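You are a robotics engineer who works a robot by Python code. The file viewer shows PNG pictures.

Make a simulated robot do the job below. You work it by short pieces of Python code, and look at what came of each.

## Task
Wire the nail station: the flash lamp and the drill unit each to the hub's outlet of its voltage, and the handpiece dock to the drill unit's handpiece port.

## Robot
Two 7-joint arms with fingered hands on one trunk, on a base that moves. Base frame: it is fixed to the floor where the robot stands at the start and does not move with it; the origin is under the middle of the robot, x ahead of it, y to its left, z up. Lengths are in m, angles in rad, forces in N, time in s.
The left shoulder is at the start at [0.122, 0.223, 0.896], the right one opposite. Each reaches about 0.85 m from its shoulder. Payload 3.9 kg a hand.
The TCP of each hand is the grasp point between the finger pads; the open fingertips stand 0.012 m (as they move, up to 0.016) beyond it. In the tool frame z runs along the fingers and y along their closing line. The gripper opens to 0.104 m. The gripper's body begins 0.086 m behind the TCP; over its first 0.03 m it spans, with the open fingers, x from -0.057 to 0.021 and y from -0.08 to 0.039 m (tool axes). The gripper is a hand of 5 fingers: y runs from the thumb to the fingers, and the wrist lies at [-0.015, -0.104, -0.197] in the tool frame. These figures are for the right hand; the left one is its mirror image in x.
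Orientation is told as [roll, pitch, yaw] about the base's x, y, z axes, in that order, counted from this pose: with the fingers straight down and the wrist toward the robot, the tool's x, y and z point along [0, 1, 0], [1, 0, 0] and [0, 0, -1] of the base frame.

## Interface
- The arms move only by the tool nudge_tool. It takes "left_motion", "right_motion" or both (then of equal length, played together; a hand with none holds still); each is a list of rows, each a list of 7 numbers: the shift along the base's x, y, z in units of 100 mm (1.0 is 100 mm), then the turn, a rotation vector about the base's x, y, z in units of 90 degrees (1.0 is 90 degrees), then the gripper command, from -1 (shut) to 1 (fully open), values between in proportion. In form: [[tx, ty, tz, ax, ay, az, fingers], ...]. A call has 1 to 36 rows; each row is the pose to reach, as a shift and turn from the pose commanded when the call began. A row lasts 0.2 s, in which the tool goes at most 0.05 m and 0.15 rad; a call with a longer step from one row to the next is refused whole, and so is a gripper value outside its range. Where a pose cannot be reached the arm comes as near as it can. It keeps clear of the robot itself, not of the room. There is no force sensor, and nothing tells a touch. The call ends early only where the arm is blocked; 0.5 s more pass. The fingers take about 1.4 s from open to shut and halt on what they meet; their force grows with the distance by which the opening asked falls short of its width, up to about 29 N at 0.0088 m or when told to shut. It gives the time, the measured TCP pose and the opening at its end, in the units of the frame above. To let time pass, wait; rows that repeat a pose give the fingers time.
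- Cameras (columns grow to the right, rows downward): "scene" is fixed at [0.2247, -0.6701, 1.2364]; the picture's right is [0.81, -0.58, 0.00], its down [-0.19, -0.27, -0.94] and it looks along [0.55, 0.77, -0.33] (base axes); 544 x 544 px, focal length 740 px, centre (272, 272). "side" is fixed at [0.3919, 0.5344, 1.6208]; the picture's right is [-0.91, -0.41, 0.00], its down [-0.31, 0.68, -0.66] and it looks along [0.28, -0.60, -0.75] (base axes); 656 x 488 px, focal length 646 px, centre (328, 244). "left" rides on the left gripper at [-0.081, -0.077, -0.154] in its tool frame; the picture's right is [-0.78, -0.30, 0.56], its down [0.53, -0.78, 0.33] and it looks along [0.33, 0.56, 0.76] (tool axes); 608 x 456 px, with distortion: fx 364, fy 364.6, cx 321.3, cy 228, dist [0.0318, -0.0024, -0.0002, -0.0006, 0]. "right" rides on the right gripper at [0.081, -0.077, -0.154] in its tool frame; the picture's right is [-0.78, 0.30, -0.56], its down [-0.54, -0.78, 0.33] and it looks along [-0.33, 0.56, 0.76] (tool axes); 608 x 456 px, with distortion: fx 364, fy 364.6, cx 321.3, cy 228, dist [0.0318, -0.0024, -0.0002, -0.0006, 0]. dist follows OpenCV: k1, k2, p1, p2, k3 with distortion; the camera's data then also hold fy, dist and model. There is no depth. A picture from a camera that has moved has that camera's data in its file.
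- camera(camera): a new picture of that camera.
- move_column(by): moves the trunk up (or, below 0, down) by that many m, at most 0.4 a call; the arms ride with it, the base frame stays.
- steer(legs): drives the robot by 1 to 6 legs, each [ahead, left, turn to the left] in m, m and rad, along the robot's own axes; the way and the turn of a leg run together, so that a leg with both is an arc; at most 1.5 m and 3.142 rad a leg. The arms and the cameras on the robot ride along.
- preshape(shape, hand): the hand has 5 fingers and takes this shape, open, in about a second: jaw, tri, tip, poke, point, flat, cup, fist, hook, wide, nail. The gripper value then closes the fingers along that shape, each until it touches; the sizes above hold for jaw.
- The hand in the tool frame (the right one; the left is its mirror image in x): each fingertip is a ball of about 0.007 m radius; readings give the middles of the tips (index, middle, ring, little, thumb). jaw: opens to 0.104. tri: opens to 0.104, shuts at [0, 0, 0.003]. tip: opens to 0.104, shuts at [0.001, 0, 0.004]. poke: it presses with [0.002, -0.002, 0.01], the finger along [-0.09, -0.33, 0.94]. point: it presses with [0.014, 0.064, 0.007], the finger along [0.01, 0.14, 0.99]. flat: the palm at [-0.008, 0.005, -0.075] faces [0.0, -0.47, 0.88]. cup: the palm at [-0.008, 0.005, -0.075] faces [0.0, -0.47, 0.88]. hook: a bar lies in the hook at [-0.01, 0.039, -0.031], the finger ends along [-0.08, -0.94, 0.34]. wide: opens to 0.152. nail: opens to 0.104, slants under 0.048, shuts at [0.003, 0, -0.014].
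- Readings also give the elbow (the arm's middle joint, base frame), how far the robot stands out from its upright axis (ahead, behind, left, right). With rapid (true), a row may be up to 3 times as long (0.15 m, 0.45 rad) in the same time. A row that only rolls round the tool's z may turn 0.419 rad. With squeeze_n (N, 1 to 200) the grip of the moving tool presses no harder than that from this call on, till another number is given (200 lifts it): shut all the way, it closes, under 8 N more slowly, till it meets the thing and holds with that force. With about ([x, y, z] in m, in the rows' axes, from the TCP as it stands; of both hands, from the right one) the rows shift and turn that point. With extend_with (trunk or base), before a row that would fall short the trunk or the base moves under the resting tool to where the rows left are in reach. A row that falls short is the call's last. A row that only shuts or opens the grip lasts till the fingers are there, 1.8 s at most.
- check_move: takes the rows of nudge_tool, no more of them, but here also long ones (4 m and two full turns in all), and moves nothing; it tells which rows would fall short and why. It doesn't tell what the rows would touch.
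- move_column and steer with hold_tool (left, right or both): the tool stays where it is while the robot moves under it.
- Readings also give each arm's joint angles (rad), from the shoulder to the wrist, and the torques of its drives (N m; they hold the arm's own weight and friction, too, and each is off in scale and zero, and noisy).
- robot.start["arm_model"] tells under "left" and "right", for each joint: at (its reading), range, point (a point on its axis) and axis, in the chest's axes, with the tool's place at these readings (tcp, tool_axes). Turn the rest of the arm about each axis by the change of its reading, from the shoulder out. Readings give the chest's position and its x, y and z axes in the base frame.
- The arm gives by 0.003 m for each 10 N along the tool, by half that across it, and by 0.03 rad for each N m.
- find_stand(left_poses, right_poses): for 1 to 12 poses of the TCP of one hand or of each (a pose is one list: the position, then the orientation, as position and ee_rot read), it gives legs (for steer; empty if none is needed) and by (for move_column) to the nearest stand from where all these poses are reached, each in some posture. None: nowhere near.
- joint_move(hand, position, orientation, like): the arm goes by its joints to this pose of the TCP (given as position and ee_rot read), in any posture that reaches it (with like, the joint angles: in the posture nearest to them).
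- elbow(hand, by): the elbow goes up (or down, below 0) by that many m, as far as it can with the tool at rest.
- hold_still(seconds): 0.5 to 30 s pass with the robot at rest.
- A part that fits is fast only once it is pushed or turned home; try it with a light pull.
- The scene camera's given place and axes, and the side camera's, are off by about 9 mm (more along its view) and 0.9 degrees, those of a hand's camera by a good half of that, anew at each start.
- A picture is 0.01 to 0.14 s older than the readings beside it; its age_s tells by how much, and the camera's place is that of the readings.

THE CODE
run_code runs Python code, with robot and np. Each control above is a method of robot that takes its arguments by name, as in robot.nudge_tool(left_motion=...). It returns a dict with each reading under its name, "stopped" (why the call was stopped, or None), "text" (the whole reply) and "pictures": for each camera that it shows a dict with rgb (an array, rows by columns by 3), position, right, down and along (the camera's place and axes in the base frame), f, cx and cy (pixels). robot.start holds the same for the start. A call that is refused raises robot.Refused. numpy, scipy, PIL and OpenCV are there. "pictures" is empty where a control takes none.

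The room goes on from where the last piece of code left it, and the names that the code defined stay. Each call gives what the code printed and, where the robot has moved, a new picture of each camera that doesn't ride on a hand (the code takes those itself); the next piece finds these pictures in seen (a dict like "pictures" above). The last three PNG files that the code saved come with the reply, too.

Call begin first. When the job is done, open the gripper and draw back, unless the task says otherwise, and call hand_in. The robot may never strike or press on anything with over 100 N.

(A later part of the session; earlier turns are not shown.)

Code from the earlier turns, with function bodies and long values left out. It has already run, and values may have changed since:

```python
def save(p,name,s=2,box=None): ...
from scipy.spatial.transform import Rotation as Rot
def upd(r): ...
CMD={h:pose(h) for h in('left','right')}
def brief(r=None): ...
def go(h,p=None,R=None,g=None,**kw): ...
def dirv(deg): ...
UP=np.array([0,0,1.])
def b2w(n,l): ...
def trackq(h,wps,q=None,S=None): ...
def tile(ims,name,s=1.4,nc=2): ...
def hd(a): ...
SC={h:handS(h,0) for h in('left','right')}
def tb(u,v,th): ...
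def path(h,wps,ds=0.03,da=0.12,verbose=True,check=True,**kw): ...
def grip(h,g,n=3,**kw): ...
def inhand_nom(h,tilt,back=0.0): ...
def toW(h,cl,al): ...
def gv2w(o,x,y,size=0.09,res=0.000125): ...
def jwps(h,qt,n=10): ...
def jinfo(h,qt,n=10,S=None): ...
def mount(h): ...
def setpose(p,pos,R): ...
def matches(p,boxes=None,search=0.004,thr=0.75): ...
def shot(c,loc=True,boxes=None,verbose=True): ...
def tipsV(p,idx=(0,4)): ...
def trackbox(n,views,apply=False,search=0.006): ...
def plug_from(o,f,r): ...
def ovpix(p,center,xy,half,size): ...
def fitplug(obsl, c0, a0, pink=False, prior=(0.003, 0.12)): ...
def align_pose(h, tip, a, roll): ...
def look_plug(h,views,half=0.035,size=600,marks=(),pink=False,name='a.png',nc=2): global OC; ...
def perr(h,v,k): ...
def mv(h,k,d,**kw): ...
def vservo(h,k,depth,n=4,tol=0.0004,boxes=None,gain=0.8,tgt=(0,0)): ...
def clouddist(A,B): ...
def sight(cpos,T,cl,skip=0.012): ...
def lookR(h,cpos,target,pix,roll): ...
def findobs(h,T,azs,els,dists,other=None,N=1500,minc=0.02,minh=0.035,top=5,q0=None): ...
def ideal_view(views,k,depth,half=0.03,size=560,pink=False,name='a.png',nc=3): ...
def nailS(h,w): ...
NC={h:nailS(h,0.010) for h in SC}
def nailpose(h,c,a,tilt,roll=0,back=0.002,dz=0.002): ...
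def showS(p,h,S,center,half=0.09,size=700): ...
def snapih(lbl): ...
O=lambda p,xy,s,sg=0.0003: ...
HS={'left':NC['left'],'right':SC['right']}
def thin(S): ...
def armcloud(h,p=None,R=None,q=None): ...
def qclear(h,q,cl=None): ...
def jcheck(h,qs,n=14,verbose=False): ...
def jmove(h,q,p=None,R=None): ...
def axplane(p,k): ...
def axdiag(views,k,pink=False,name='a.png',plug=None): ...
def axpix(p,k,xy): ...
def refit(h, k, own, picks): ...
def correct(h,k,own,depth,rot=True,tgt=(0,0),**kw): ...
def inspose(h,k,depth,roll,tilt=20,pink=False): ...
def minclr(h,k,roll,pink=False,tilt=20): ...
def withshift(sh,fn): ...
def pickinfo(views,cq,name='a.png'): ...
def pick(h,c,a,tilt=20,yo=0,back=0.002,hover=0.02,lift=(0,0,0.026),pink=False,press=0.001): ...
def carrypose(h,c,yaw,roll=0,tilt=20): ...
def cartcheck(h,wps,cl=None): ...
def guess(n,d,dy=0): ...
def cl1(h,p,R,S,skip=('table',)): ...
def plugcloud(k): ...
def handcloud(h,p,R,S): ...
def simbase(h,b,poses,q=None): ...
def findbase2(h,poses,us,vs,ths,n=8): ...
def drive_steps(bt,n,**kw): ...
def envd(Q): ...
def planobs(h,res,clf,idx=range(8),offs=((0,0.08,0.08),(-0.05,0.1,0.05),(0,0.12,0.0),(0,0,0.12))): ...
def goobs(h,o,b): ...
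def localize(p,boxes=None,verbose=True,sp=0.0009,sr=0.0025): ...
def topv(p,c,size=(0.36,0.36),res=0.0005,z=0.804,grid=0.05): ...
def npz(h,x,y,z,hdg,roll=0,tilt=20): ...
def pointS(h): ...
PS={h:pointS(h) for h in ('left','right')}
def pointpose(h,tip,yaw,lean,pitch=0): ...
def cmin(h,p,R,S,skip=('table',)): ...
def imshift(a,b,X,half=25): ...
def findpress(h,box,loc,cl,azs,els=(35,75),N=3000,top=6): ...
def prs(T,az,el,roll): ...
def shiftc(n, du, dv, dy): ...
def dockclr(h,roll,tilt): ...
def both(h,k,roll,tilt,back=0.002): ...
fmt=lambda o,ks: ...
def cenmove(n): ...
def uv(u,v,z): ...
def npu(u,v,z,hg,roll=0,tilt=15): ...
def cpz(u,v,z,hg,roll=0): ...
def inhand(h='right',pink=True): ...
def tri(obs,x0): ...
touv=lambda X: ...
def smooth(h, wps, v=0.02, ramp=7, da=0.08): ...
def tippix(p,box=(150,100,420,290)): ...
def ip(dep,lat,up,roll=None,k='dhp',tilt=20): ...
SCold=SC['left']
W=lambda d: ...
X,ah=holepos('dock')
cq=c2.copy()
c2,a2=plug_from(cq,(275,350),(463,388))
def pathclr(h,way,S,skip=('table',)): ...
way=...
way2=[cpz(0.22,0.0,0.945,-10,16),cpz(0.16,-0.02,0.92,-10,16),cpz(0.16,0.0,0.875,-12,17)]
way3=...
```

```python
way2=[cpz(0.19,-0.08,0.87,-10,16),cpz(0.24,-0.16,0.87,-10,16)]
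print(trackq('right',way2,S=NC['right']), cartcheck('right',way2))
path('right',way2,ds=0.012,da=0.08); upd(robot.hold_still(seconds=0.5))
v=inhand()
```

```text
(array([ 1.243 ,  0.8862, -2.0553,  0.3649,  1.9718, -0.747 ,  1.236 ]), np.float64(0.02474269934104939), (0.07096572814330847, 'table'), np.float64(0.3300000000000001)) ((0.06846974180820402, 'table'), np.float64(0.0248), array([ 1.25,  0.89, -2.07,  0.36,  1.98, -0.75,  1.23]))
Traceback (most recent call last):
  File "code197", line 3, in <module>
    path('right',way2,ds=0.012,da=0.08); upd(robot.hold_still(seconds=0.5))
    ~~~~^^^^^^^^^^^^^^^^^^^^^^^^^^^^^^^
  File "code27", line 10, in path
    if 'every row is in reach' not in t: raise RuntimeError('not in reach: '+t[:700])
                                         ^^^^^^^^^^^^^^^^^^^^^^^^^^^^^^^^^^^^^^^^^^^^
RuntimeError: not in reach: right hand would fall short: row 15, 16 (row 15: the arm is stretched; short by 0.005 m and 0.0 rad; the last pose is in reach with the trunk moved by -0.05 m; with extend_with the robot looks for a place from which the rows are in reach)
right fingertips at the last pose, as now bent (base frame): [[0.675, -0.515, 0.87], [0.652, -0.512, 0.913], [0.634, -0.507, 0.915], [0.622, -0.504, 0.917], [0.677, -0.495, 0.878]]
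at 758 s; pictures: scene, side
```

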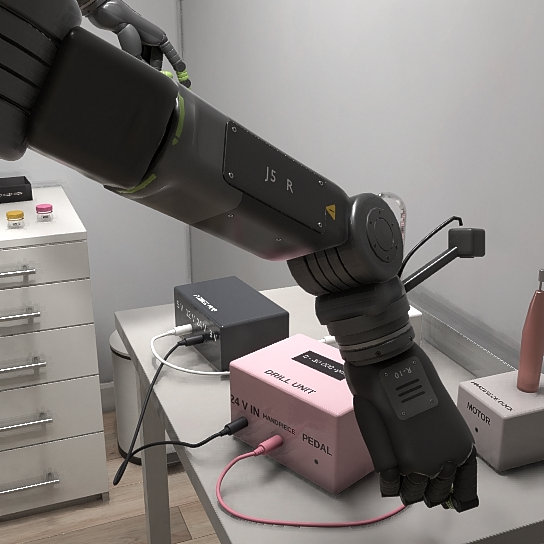

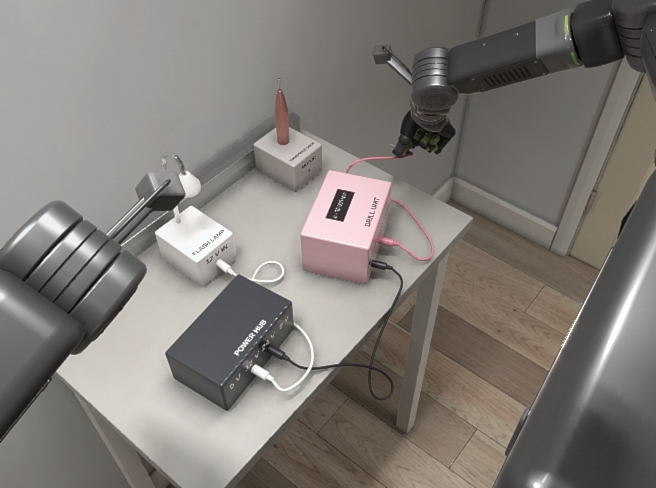

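```python
way2=[cpz(0.17,-0.08,0.875,-10,16),cpz(0.19,-0.155,0.88,-10,16)]
print(trackq('right',way2,S=NC['right']))
path('right',way2,ds=0.012,da=0.08); upd(robot.hold_still(seconds=0.5))
v=inhand()
```

```text
(array([ 1.2617,  1.0849, -1.8392,  0.6823,  1.5752, -0.7871,  1.4368]), np.float64(9.618098089669162e-05), (0.0718822193819549, 'table'), np.float64(0.6474279878591436))
right at [ 0.6292 -0.4851  0.8699] err mm [0.3 1.8 1.2] rot [ 0.002  0.002 -0.001] w 0.0045 q [ 1.24  1.1  -1.77  0.72  1.52 -0.81  1.46]
w 0.0045
at 762 s; pictures: scene, side, a.png
```

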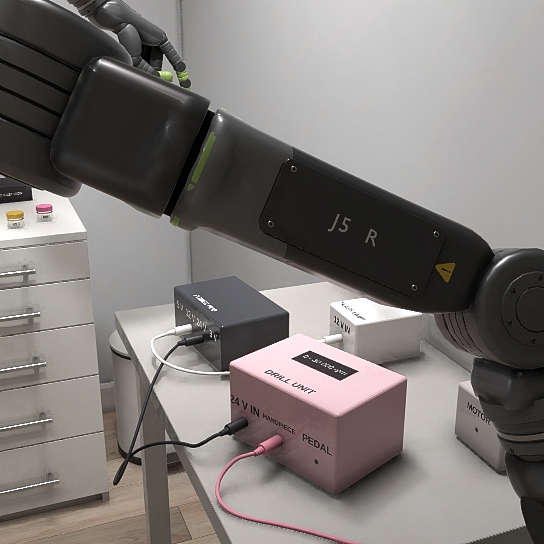

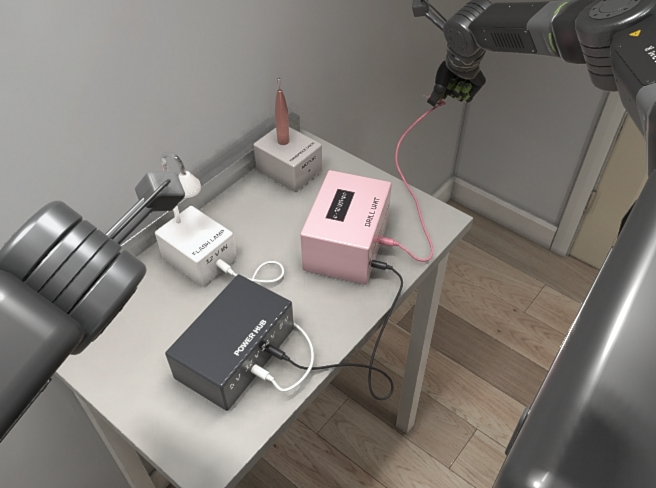

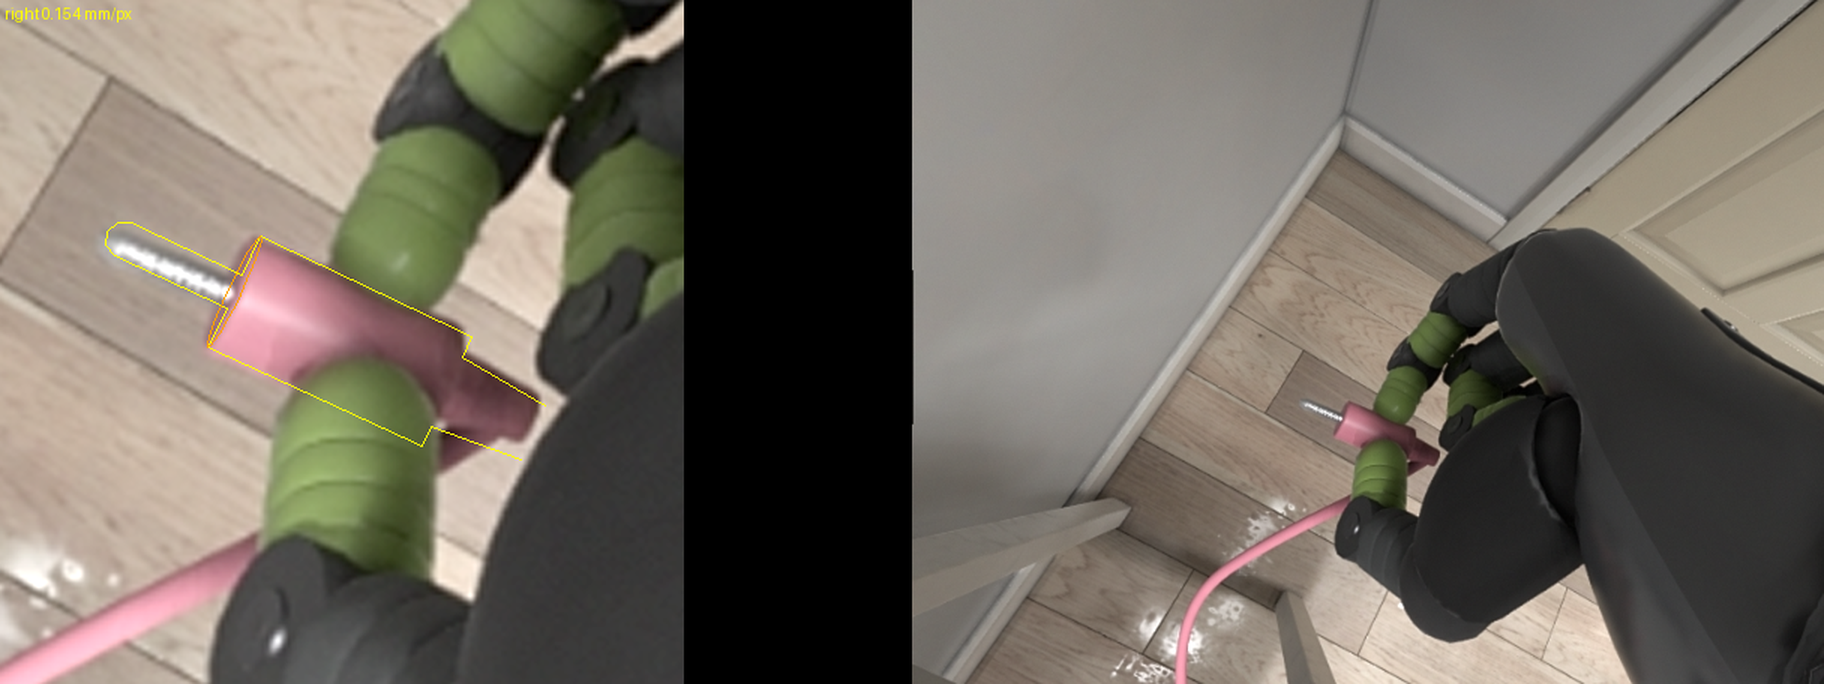

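```python
way2=[cpz(0.25,-0.11,0.90,-12,14),cpz(0.305,-0.05,0.905,-14,12)]
pathclr('right',way2,NC['right']); print(trackq('right',way2,S=NC['right']))
path('right',way2,ds=0.012,da=0.08); upd(robot.hold_still(seconds=0.5))
v=inhand()
```

```text
[ 0.698 -0.459  0.889] ['159 wall', '144 wall', '128 wall', '113 wall']
[ 0.766 -0.415  0.894] ['99 wall', '85 wall', '71 wall', '57 wall']
(array([ 1.3035,  0.623 , -1.7869,  0.2429,  1.454 , -0.9544,  1.5501]), np.float64(0.00014604136188092032), (0.056834797123699786, 'wall'), np.float64(0.20798078172204215))
right at [ 0.7658 -0.4129  0.8934] err mm [-0.6  1.7 -0.3] rot [ 0.001  0.002 -0.001] w 0.0045 q [ 1.33  0.69 -1.83  0.39  1.43 -0.96  1.64]
w 0.0045
at 766 s; pictures: scene, side, a.png
```

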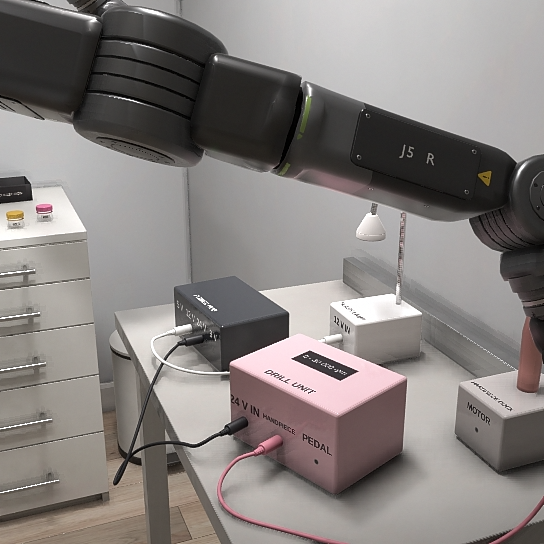

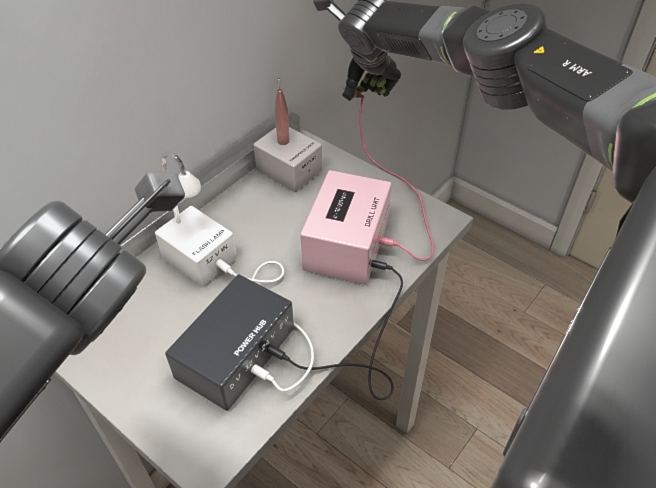

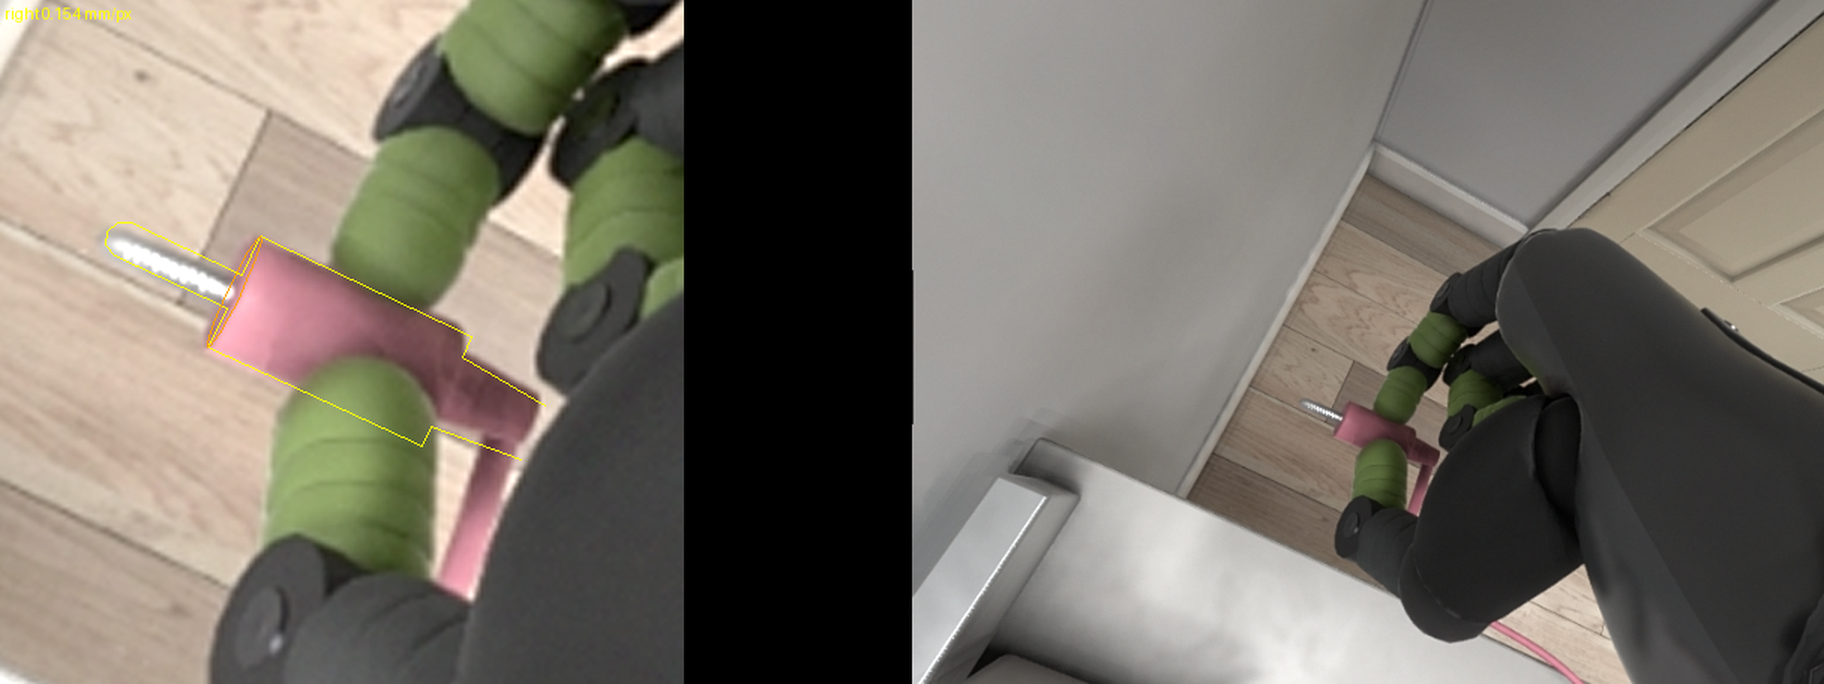

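```python
way2=[cpz(0.265,0.02,0.915,-14.6,14),cpz(0.25,0.115,0.91,-14.6,17),ip(-0.006,0,0.045,k='dock',tilt=15)+(None,)]
pathclr('right',way2,NC['right']); print(trackq('right',way2,S=NC['right']))
path('right',way2,ds=0.01,da=0.08); upd(robot.hold_still(seconds=0.5))
v=inhand()
```

```text
[ 0.745 -0.336  0.904] ['67 wall', '64 dock', '58 dock', '57 dock']
[ 0.755 -0.24   0.899] ['52 dock', '48 dock', '39 drill', '31 drill']
[ 0.755 -0.249  0.864] ['27 drill', '23 drill', '20 drill', '18 drill']
(array([ 1.4131,  0.8532, -1.9415,  1.1918,  1.1967, -1.0699,  2.3403]), np.float64(0.00018558723295750972), (0.018253494829124098, 'drill'), np.float64(0.6240904307077642))
right at [ 0.755  -0.2461  0.8657] err mm [0.4 2.5 1.7] rot [ 0.002 -0.003  0.002] w 0.0045 q [ 1.44  0.86 -1.99  1.21  1.22 -1.05  2.35]
w 0.0045
at 771 s; pictures: scene, side, a.png
```

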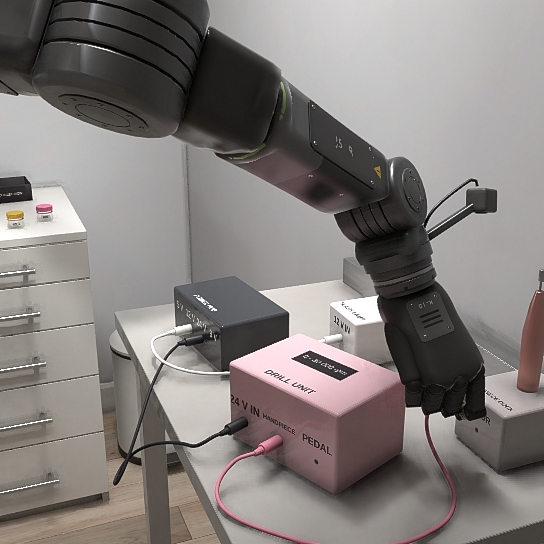

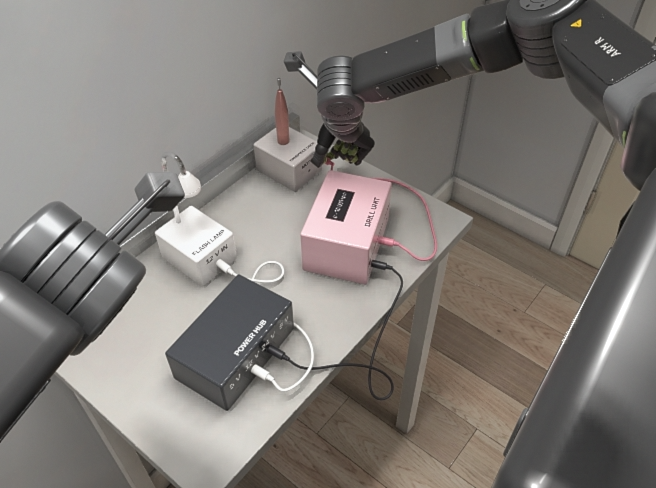

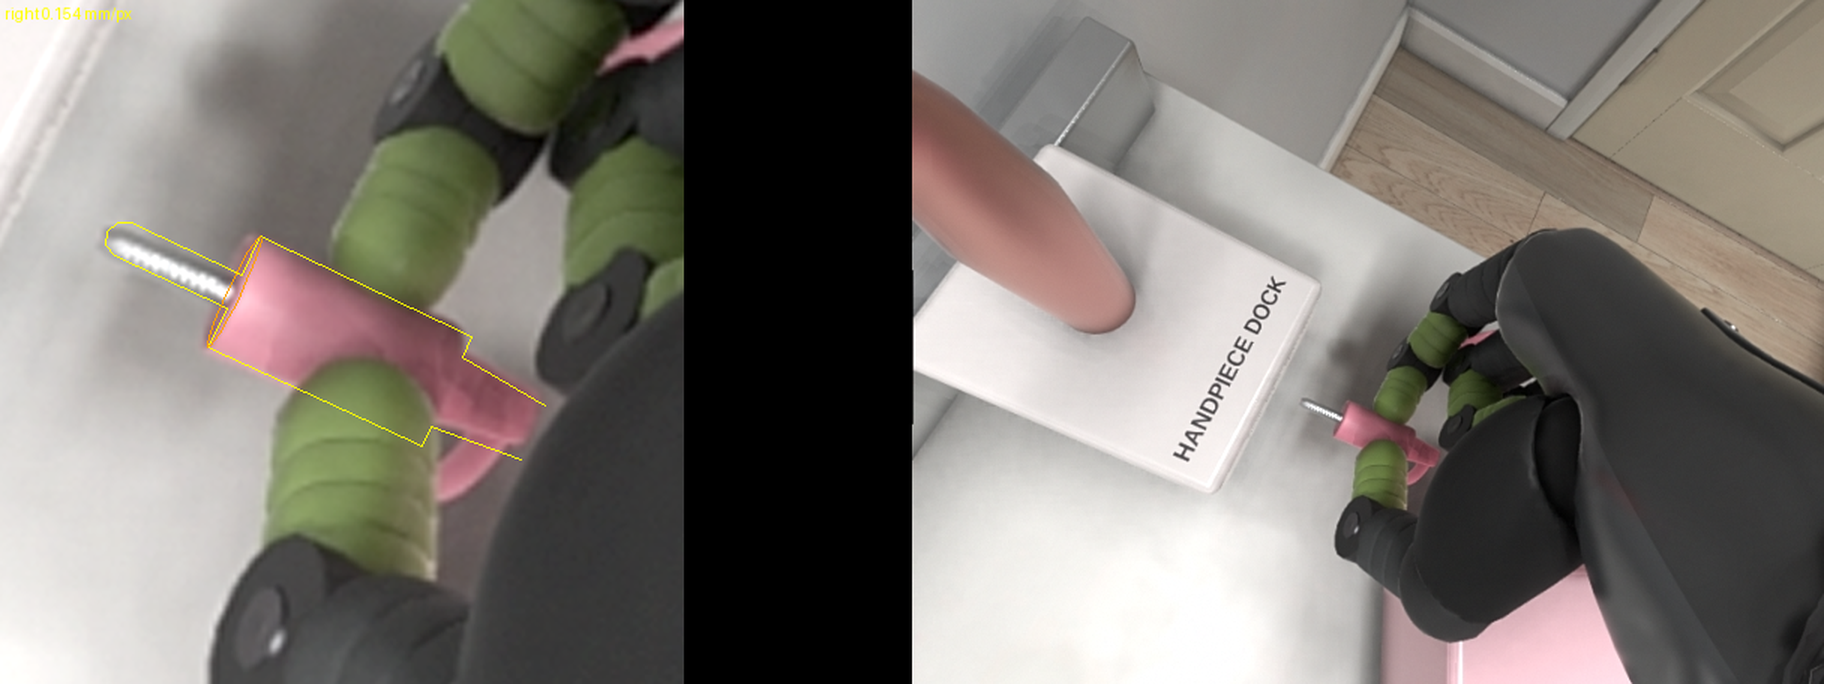

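```python
v=shot('right'); off=v['tool'][0]-CMD['right'][0]; print(off)
p,R=ip(-0.006,0,0,k='dock',tilt=15)
go('right',p-off,R,ds=0.006); upd(robot.hold_still(seconds=0.5))
own=shot('right'); perr('right',own,'dock')
axdiag([own,shot('scene')],'dock',pink=True); save(own,'b.png',1.5)
clf=armcloud('right')
def sightenv(cpos,T):
    P=cpos+(T-cpos)*np.linspace(0,0.9,40)[:,None]; d=envd(P); return min(float(v.min()) for k,v in d.items() if k!='dock')
SC['left']=PS['left']
res=findobs('left',X-0.004*ah,(84,104),(0,30),(0.14,0.36),other=clf,N=5000,top=0)
SC['left']=SCold
for r in res: r['se']=sightenv(X-0.004*ah+r['d']*(dirv(r['az'])*np.cos(np.radians(r['el']))+UP*np.sin(np.radians(r['el']))),X-0.004*ah)
res=[r for r in res if r['se']>0.005]
for r in res[:8]: print('az %.0f el %.0f d %.2f roll %.0f'%(r['az'],r['el'],r['d'],r['roll']),np.round(r['pix']),np.round(r['p'],3),np.round(r['q'],2),r['c'],round(r['dh'],3),round(r['mg'],2),round(r['se'],3))
pl=planobs('left',res,clf)
```

```text
right loc [ 1.8  0.5  0.4 -0.4  2.  -0.7] {'kH': 0.03, 'kD': 0.01}
[-0.0032  0.0026  0.002 ]
right at [ 0.758  -0.2492  0.8179] err mm [0.2 2.  0.9] rot [ 0.002 -0.003  0.002] w 0.0045 q [ 1.33  0.78 -1.97  1.07  1.21 -0.96  2.34]
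right loc [ 1.8  1.2  0.  -0.8  1.3 -0.7] {'kH': 0.02, 'kD': 0.01}
pin tip mm (in,left,up) [-6.04  0.28 -0.7 ] yaw,pitch deg 0.1 -0.0
[630, 4209, 127, 0, 30] 4
az 87 el 12 d 0.36 roll 137 [544.  75.] [ 0.739 -0.061  0.99 ] [ 0.95 -0.16 -1.27  0.57  2.73 -0.96  2.06] (0.02392405743280527, 'hub') 0.062 0.13 0.023
az 89 el 23 d 0.36 roll 156 [461.  79.] [ 0.714 -0.1    0.995] [ 0.95 -0.12 -1.3   0.91  2.19 -0.54  2.22] (0.02823727403617041, 'drill') 0.042 0.28 0.043
az 92 el 17 d 0.34 roll 112 [356. 103.] [ 0.815 -0.113  0.966] [ 1.28 -0.37 -2.21  0.55 -1.99 -0.31  1.76] (0.03235576252695462, 'hub') 0.036 0.03 0.039
az 93 el 28 d 0.35 roll 138 [533. 221.] [ 0.696 -0.118  0.974] [ 1.23 -0.24 -1.61  0.8   2.16 -0.68  2.97] (0.022230912298160682, 'drill') 0.046 0.03 0.046
0 (0.020910493926609843, 'hub') (array([0.  , 0.08, 0.08]),) ((0.08466748431978705, 'hub'), (0.020910493926609843, 'hub'))
1 (0.025242998537229812, 'drill') (array([0.  , 0.08, 0.08]),) ((0.08161605774006617, 'other'), (0.025242998537229812, 'drill'))
2 (0.029403288789724116, 'hub') (array([0.  , 0.08, 0.08]),) ((0.041006727663619354, 'lamparm'), (0.02293334791903592, 'hub'))
3 (0.01503639974381685, 'drill') (array([0.  , 0.08, 0.08]),) ((0.09512070116623056, 'other'), (0.01503639974381685, 'drill'))
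at 774 s; pictures: scene, side, a.png, b.png
```

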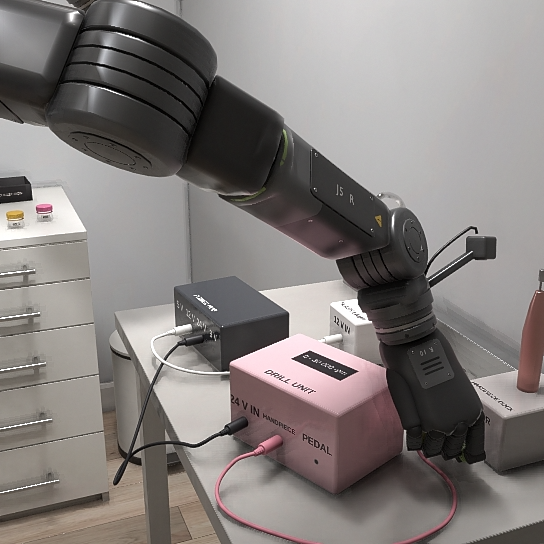

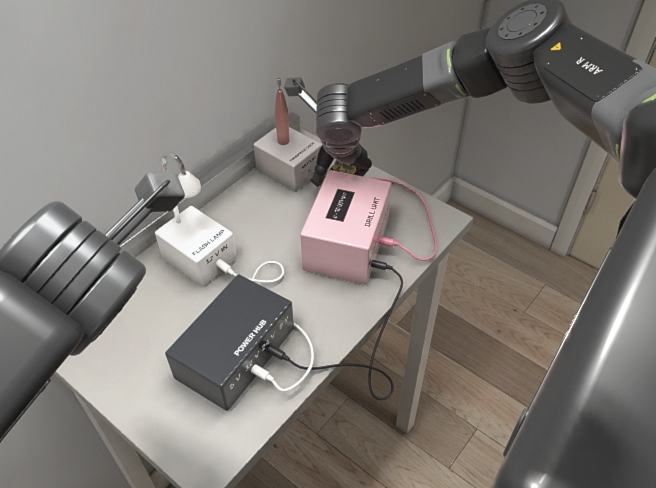

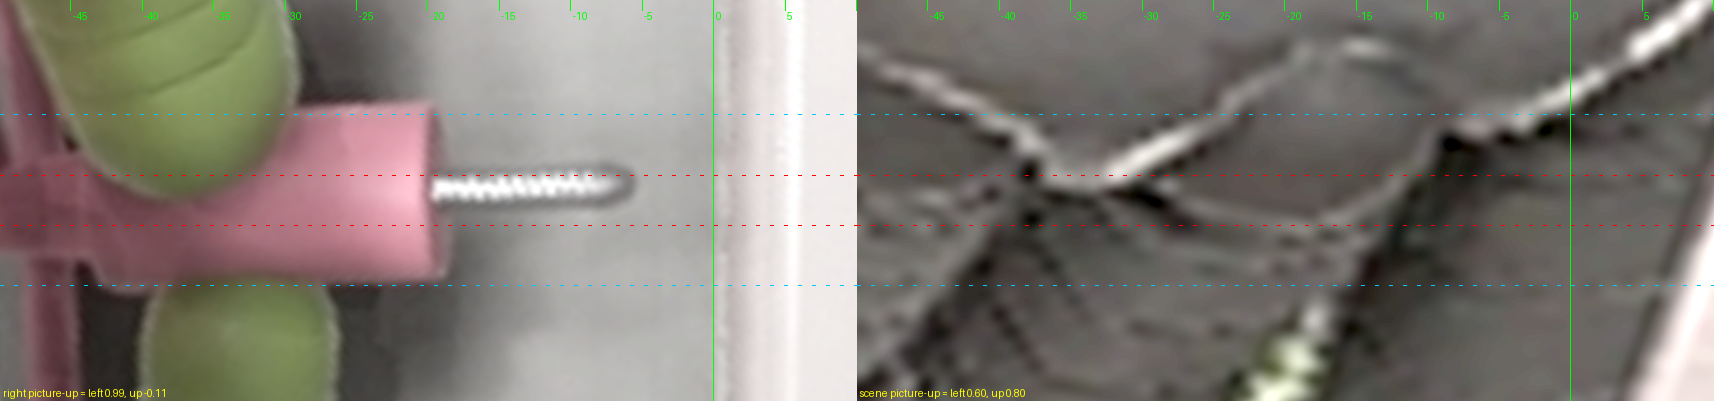

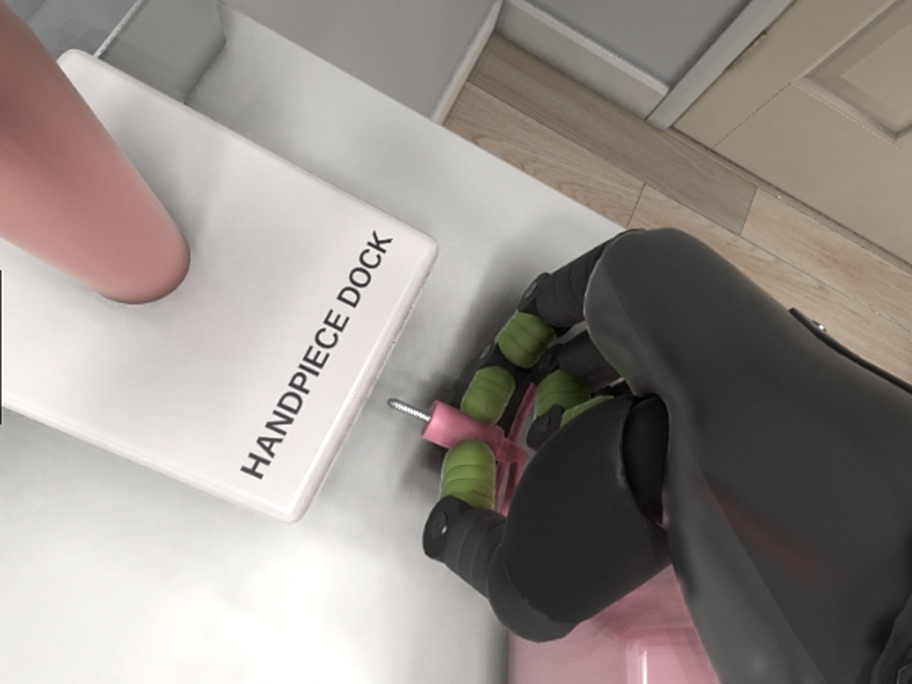

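```python
OB=(res[0],pl[0]); goobs('left',*OB); upd(robot.hold_still(seconds=0.5))
own=shot('right'); ob=shot('left'); perr('right',own,'dock')
axdiag([own,ob],'dock',pink=True); tile([own,ob],'b.png',1.5,2)
```

```text
jmove None [0.0003 0.001  0.0007] [ 0.98  0.23 -1.26  1.23  2.66 -0.74  2.34]
left at [ 0.7392 -0.0613  0.9897] err mm [-0.1 -0.8 -0.1] rot [-0.001  0.003 -0.001] w 0.0961 q [ 0.92 -0.16 -1.16  0.6   2.6  -0.96  2.1 ]
right loc [ 1.6  0.7 -0.6 -0.6  1.2 -0.1] {'kH': 0.03, 'kD': 0.03}
left loc [-1.2 -0.3  0.5  0.3 -3.5 -1.2] {'kM': 0.02}
pin tip mm (in,left,up) [-5.63 -0.66 -0.75] yaw,pitch deg 0.1 -0.0
at 779 s; pictures: scene, side, a.png, b.png
```

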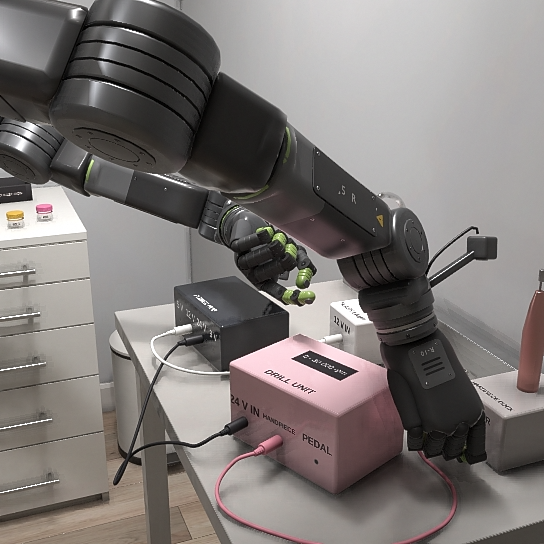

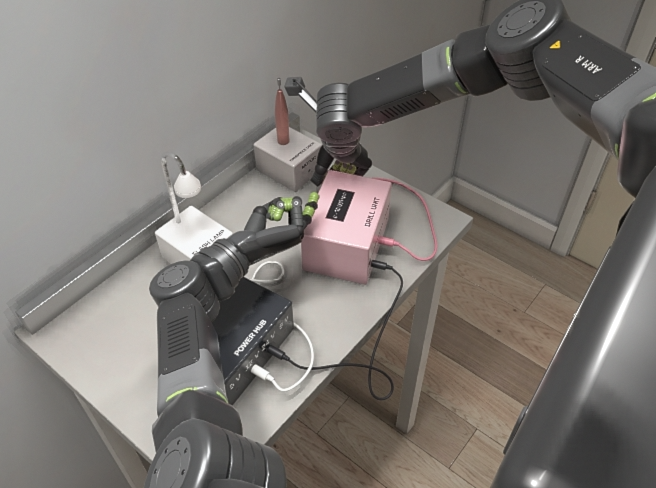

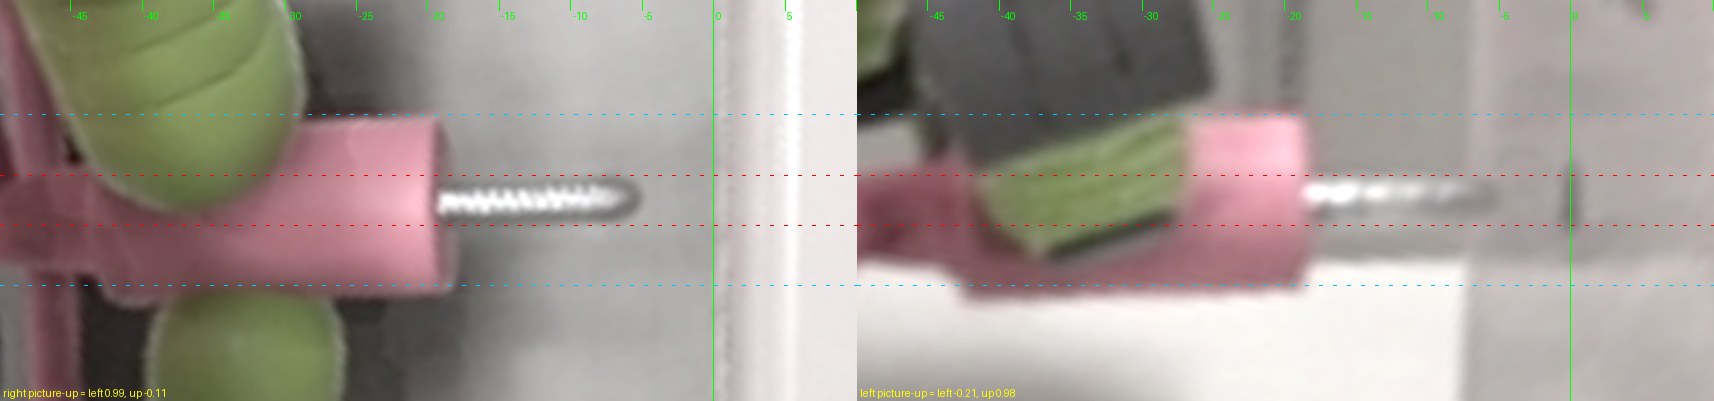

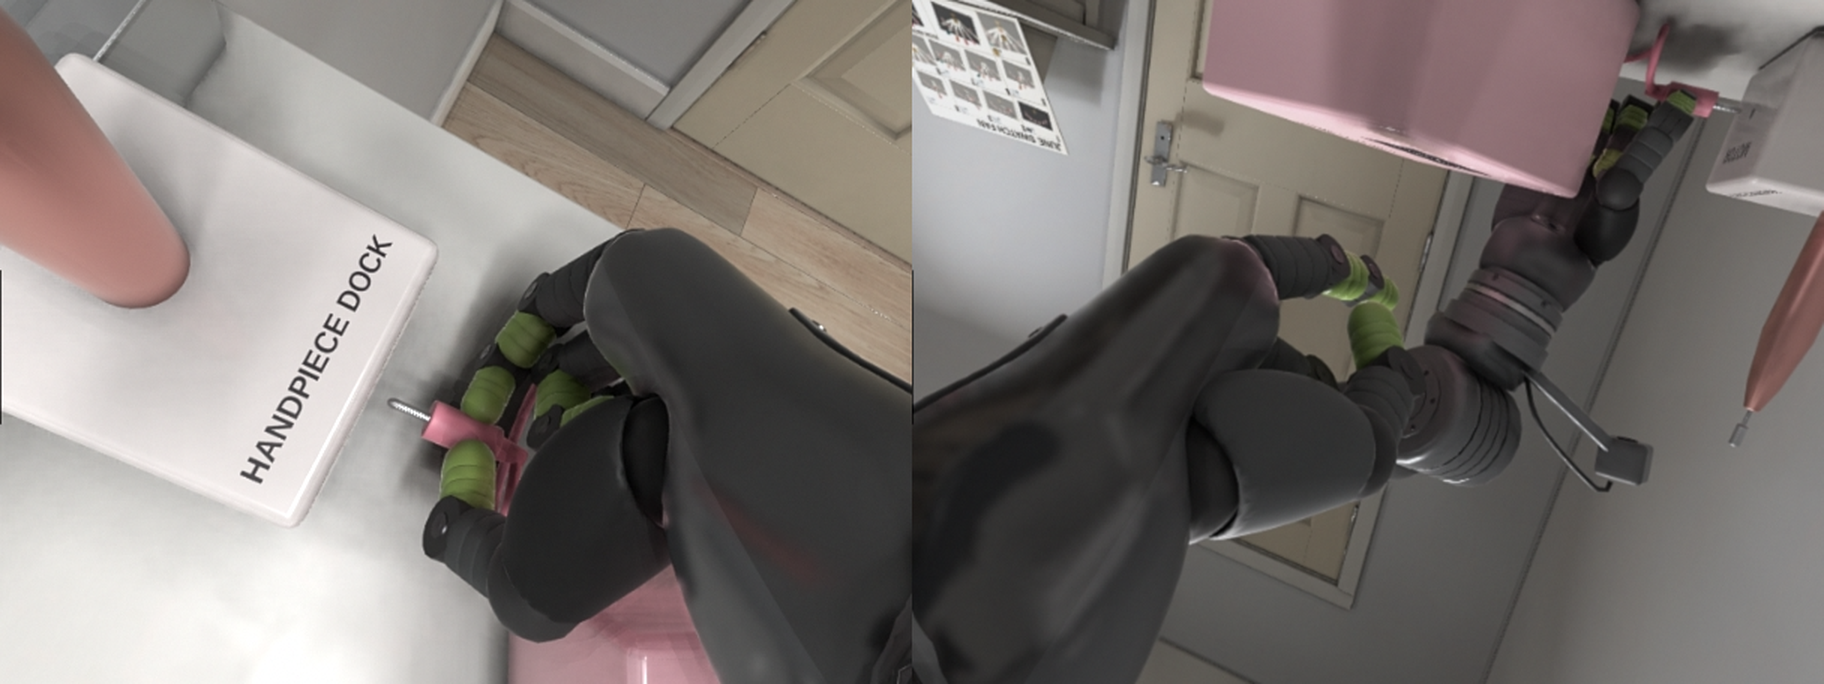

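```python
refit('right','dock',own,[(own,(641,197),0.026,0.0003),(own,(442,204),0.012,0.0003),(own,(100,217),-0.012,0.0006),(ob,(1498-857,197),0.026,0.0004),(ob,(1300-857,201),0.012,0.0004),(ob,(960-857,213),-0.012,0.0007)])
correct('right','dock',own,-0.002)
own=shot('right'); ob=shot('left'); perr('right',own,'dock')
axdiag([own,ob],'dock',pink=True)
```

```text
fit res [-0.1 -0.1 -0.1 -0.  -0.5 -0.   0.3  0.2 -0.3 -0.3 -0.7 -0.   0.2 -0.1  0.   0.3  0.3]
(array([ 0.0066, -0.003 , -0.0096]), array([ 0.971 , -0.0459,  0.2345]))
pin tip mm (in,left,up) [-5.04  0.23  0.32] yaw,pitch deg 2.2 2.2
right at [ 0.7616 -0.2487  0.8186] err mm [1.  2.3 0.8] rot [ 0.002  0.    -0.001] w 0.0045 q [ 1.35  0.75 -1.99  1.02  1.28 -1.01  2.32]
right loc [ 1.9  0.2 -0.1 -0.1  1.4 -0.2] {'kH': 0.02, 'kD': 0.02}
left loc [-1.2 -0.3  0.5  0.3 -3.5 -1.2] {'kM': 0.02}
pin tip mm (in,left,up) [-2.43  0.22 -0.39] yaw,pitch deg -0.1 0.0
at 781 s; pictures: scene, side, a.png
```

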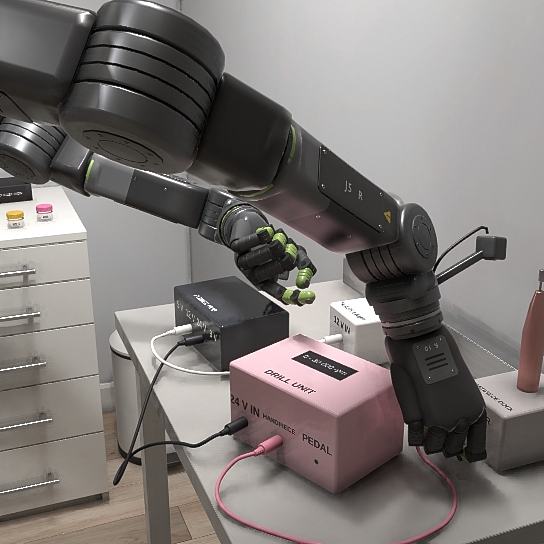

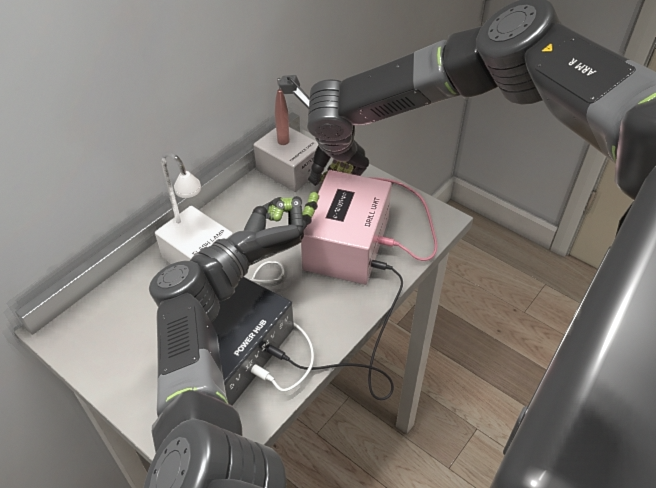

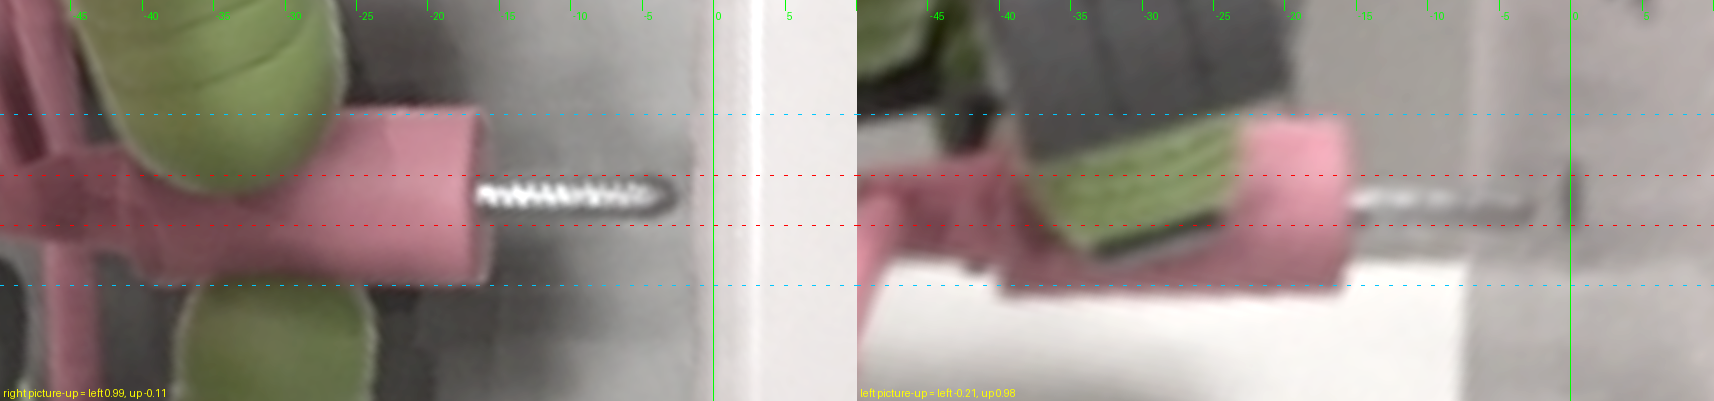

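```python
pA,RA=own['tool']
def clrall(p,R,S): 
    Q=p+S[:,:3]@R.T; return {k:round(float((v-S[:,3]).min())*1000) for k,v in envd(Q).items() if k in('hp','dock','drill','table')}
print(clrall(pA,RA,NC['right']),clrall(pA+0.018*ah,RA,NC['right']),clrall(pA+0.022*ah,RA,NC['right']))
mv('right','dock',[0.001,-0.0001,0.0006],ds=0.001)
mv('right','dock',[0.0055,0,0],ds=0.001); upd(robot.hold_still(seconds=0.5))
own=shot('right'); ob=shot('left'); perr('right',own,'dock')
axdiag([own,ob],'dock',pink=True); tile([own,ob],'b.png',1.5,2)
```

```text
{'drill': 13, 'dock': 22, 'table': 16, 'hp': 21} {'drill': 19, 'dock': 4, 'table': 16, 'hp': 8} {'drill': 21, 'dock': 0, 'table': 16, 'hp': 6}
right loc [ 2.3  1.4 -0.1 -1.   1.4 -0.8] {'kH': 0.03, 'kD': 0.01}
left no patches
pin tip mm (in,left,up) [ 4.07 -0.28  0.89] yaw,pitch deg -0.1 -0.1
at 783 s; pictures: scene, side, a.png, b.png
```

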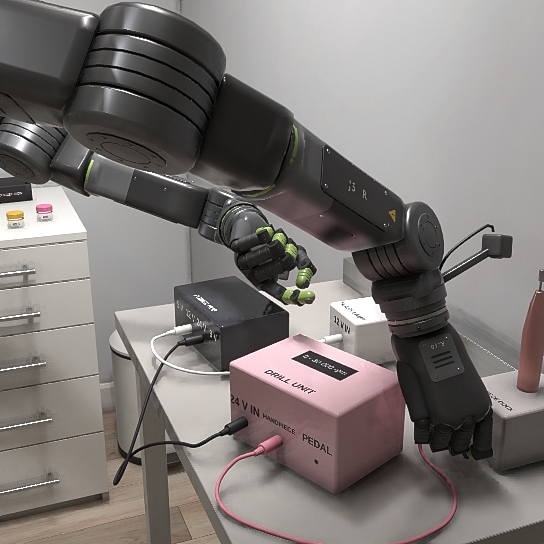

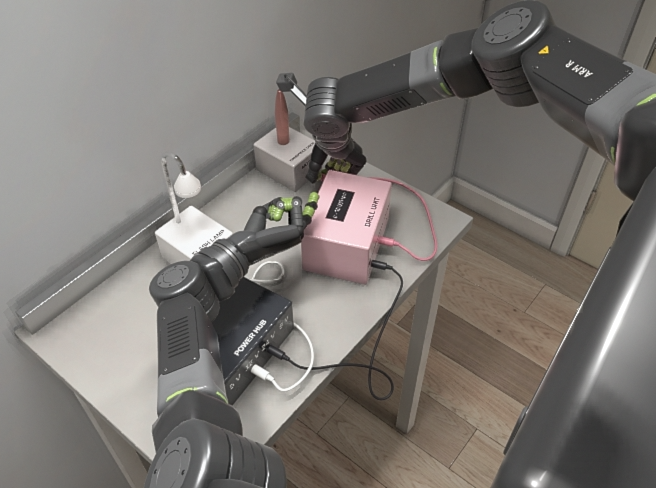

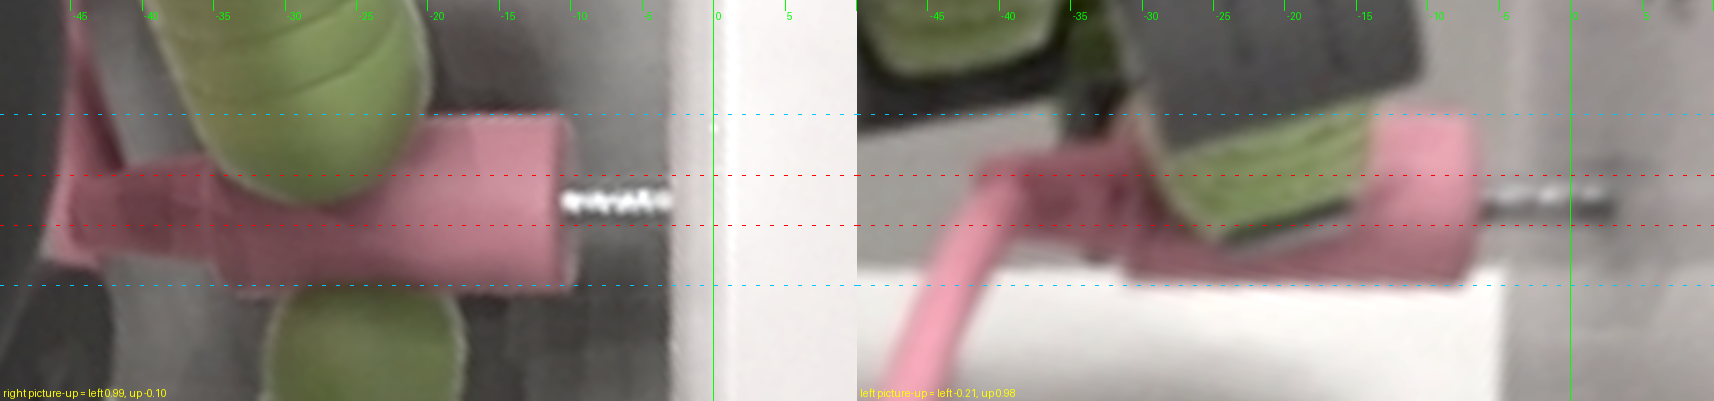

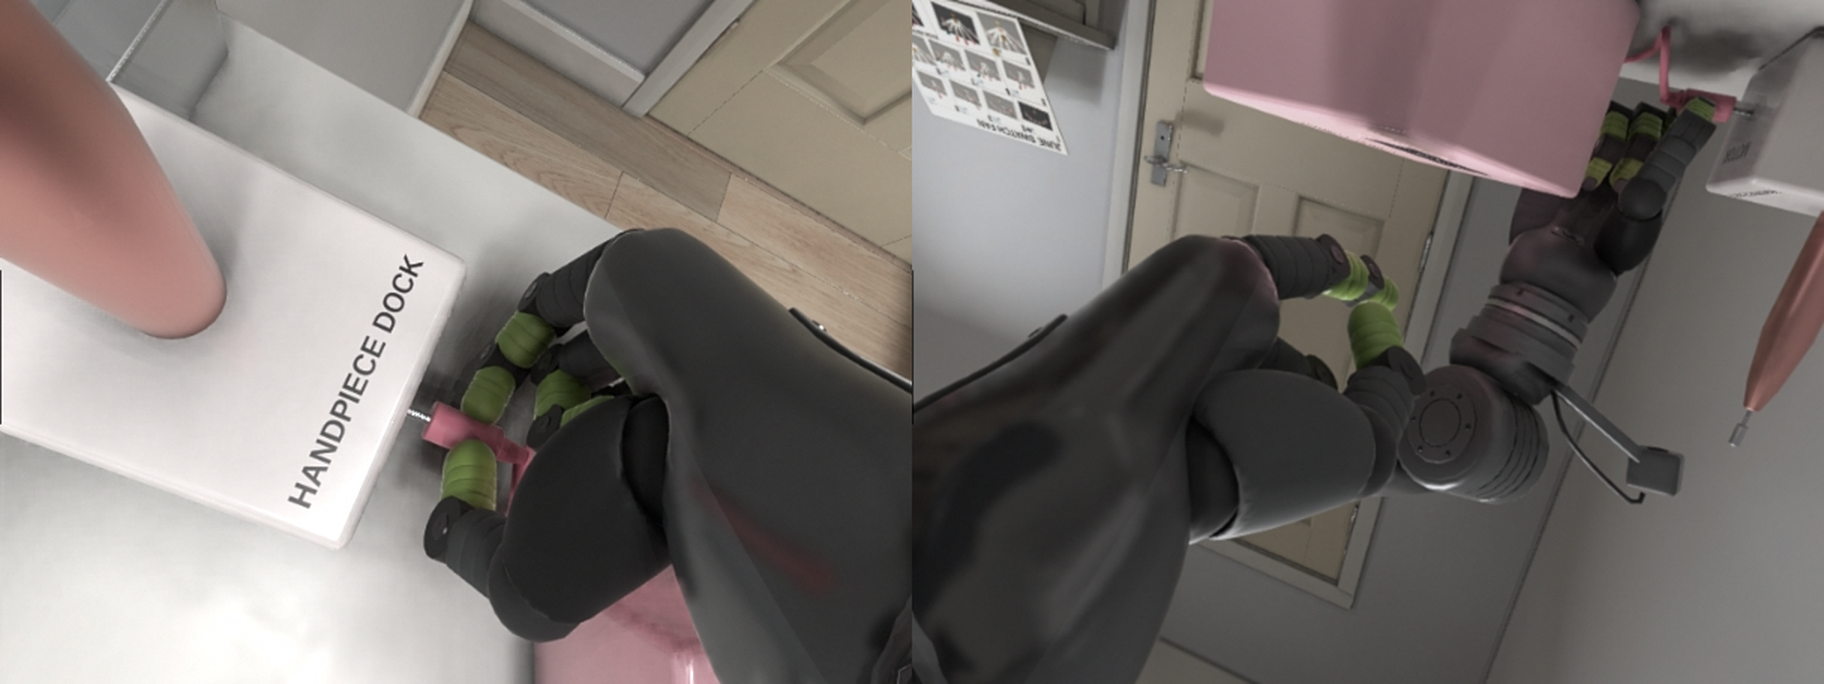

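```python
ob0=ob; Xk=b2w('dock',[0.0,0.04,0.066])
mv('right','dock',[0.005,0,-0.0003],ds=0.001)
grip('right',-1,n=1,squeeze_n=20,verbose=False)
mv('right','dock',[0.004,0,0],ds=0.001); upd(robot.hold_still(seconds=0.5))
own=shot('right'); ob=shot('left'); perr('right',own,'dock'); print('dock shift',imshift(ob0,ob,Xk,10))
axdiag([own,ob],'dock',pink=True); tile([own,ob],'b.png',1.5,2)
```

```text
right loc [ 2.   0.9 -0.4 -0.6  1.2 -1. ] {'kH': 0.04, 'kD': 0.03}
left no patches
pin tip mm (in,left,up) [11.14 -0.15  0.37] yaw,pitch deg -0.1 -0.1
dock shift (array([ 1.3 , -0.26]), 0.98)
at 787 s; pictures: scene, side, a.png, b.png
```

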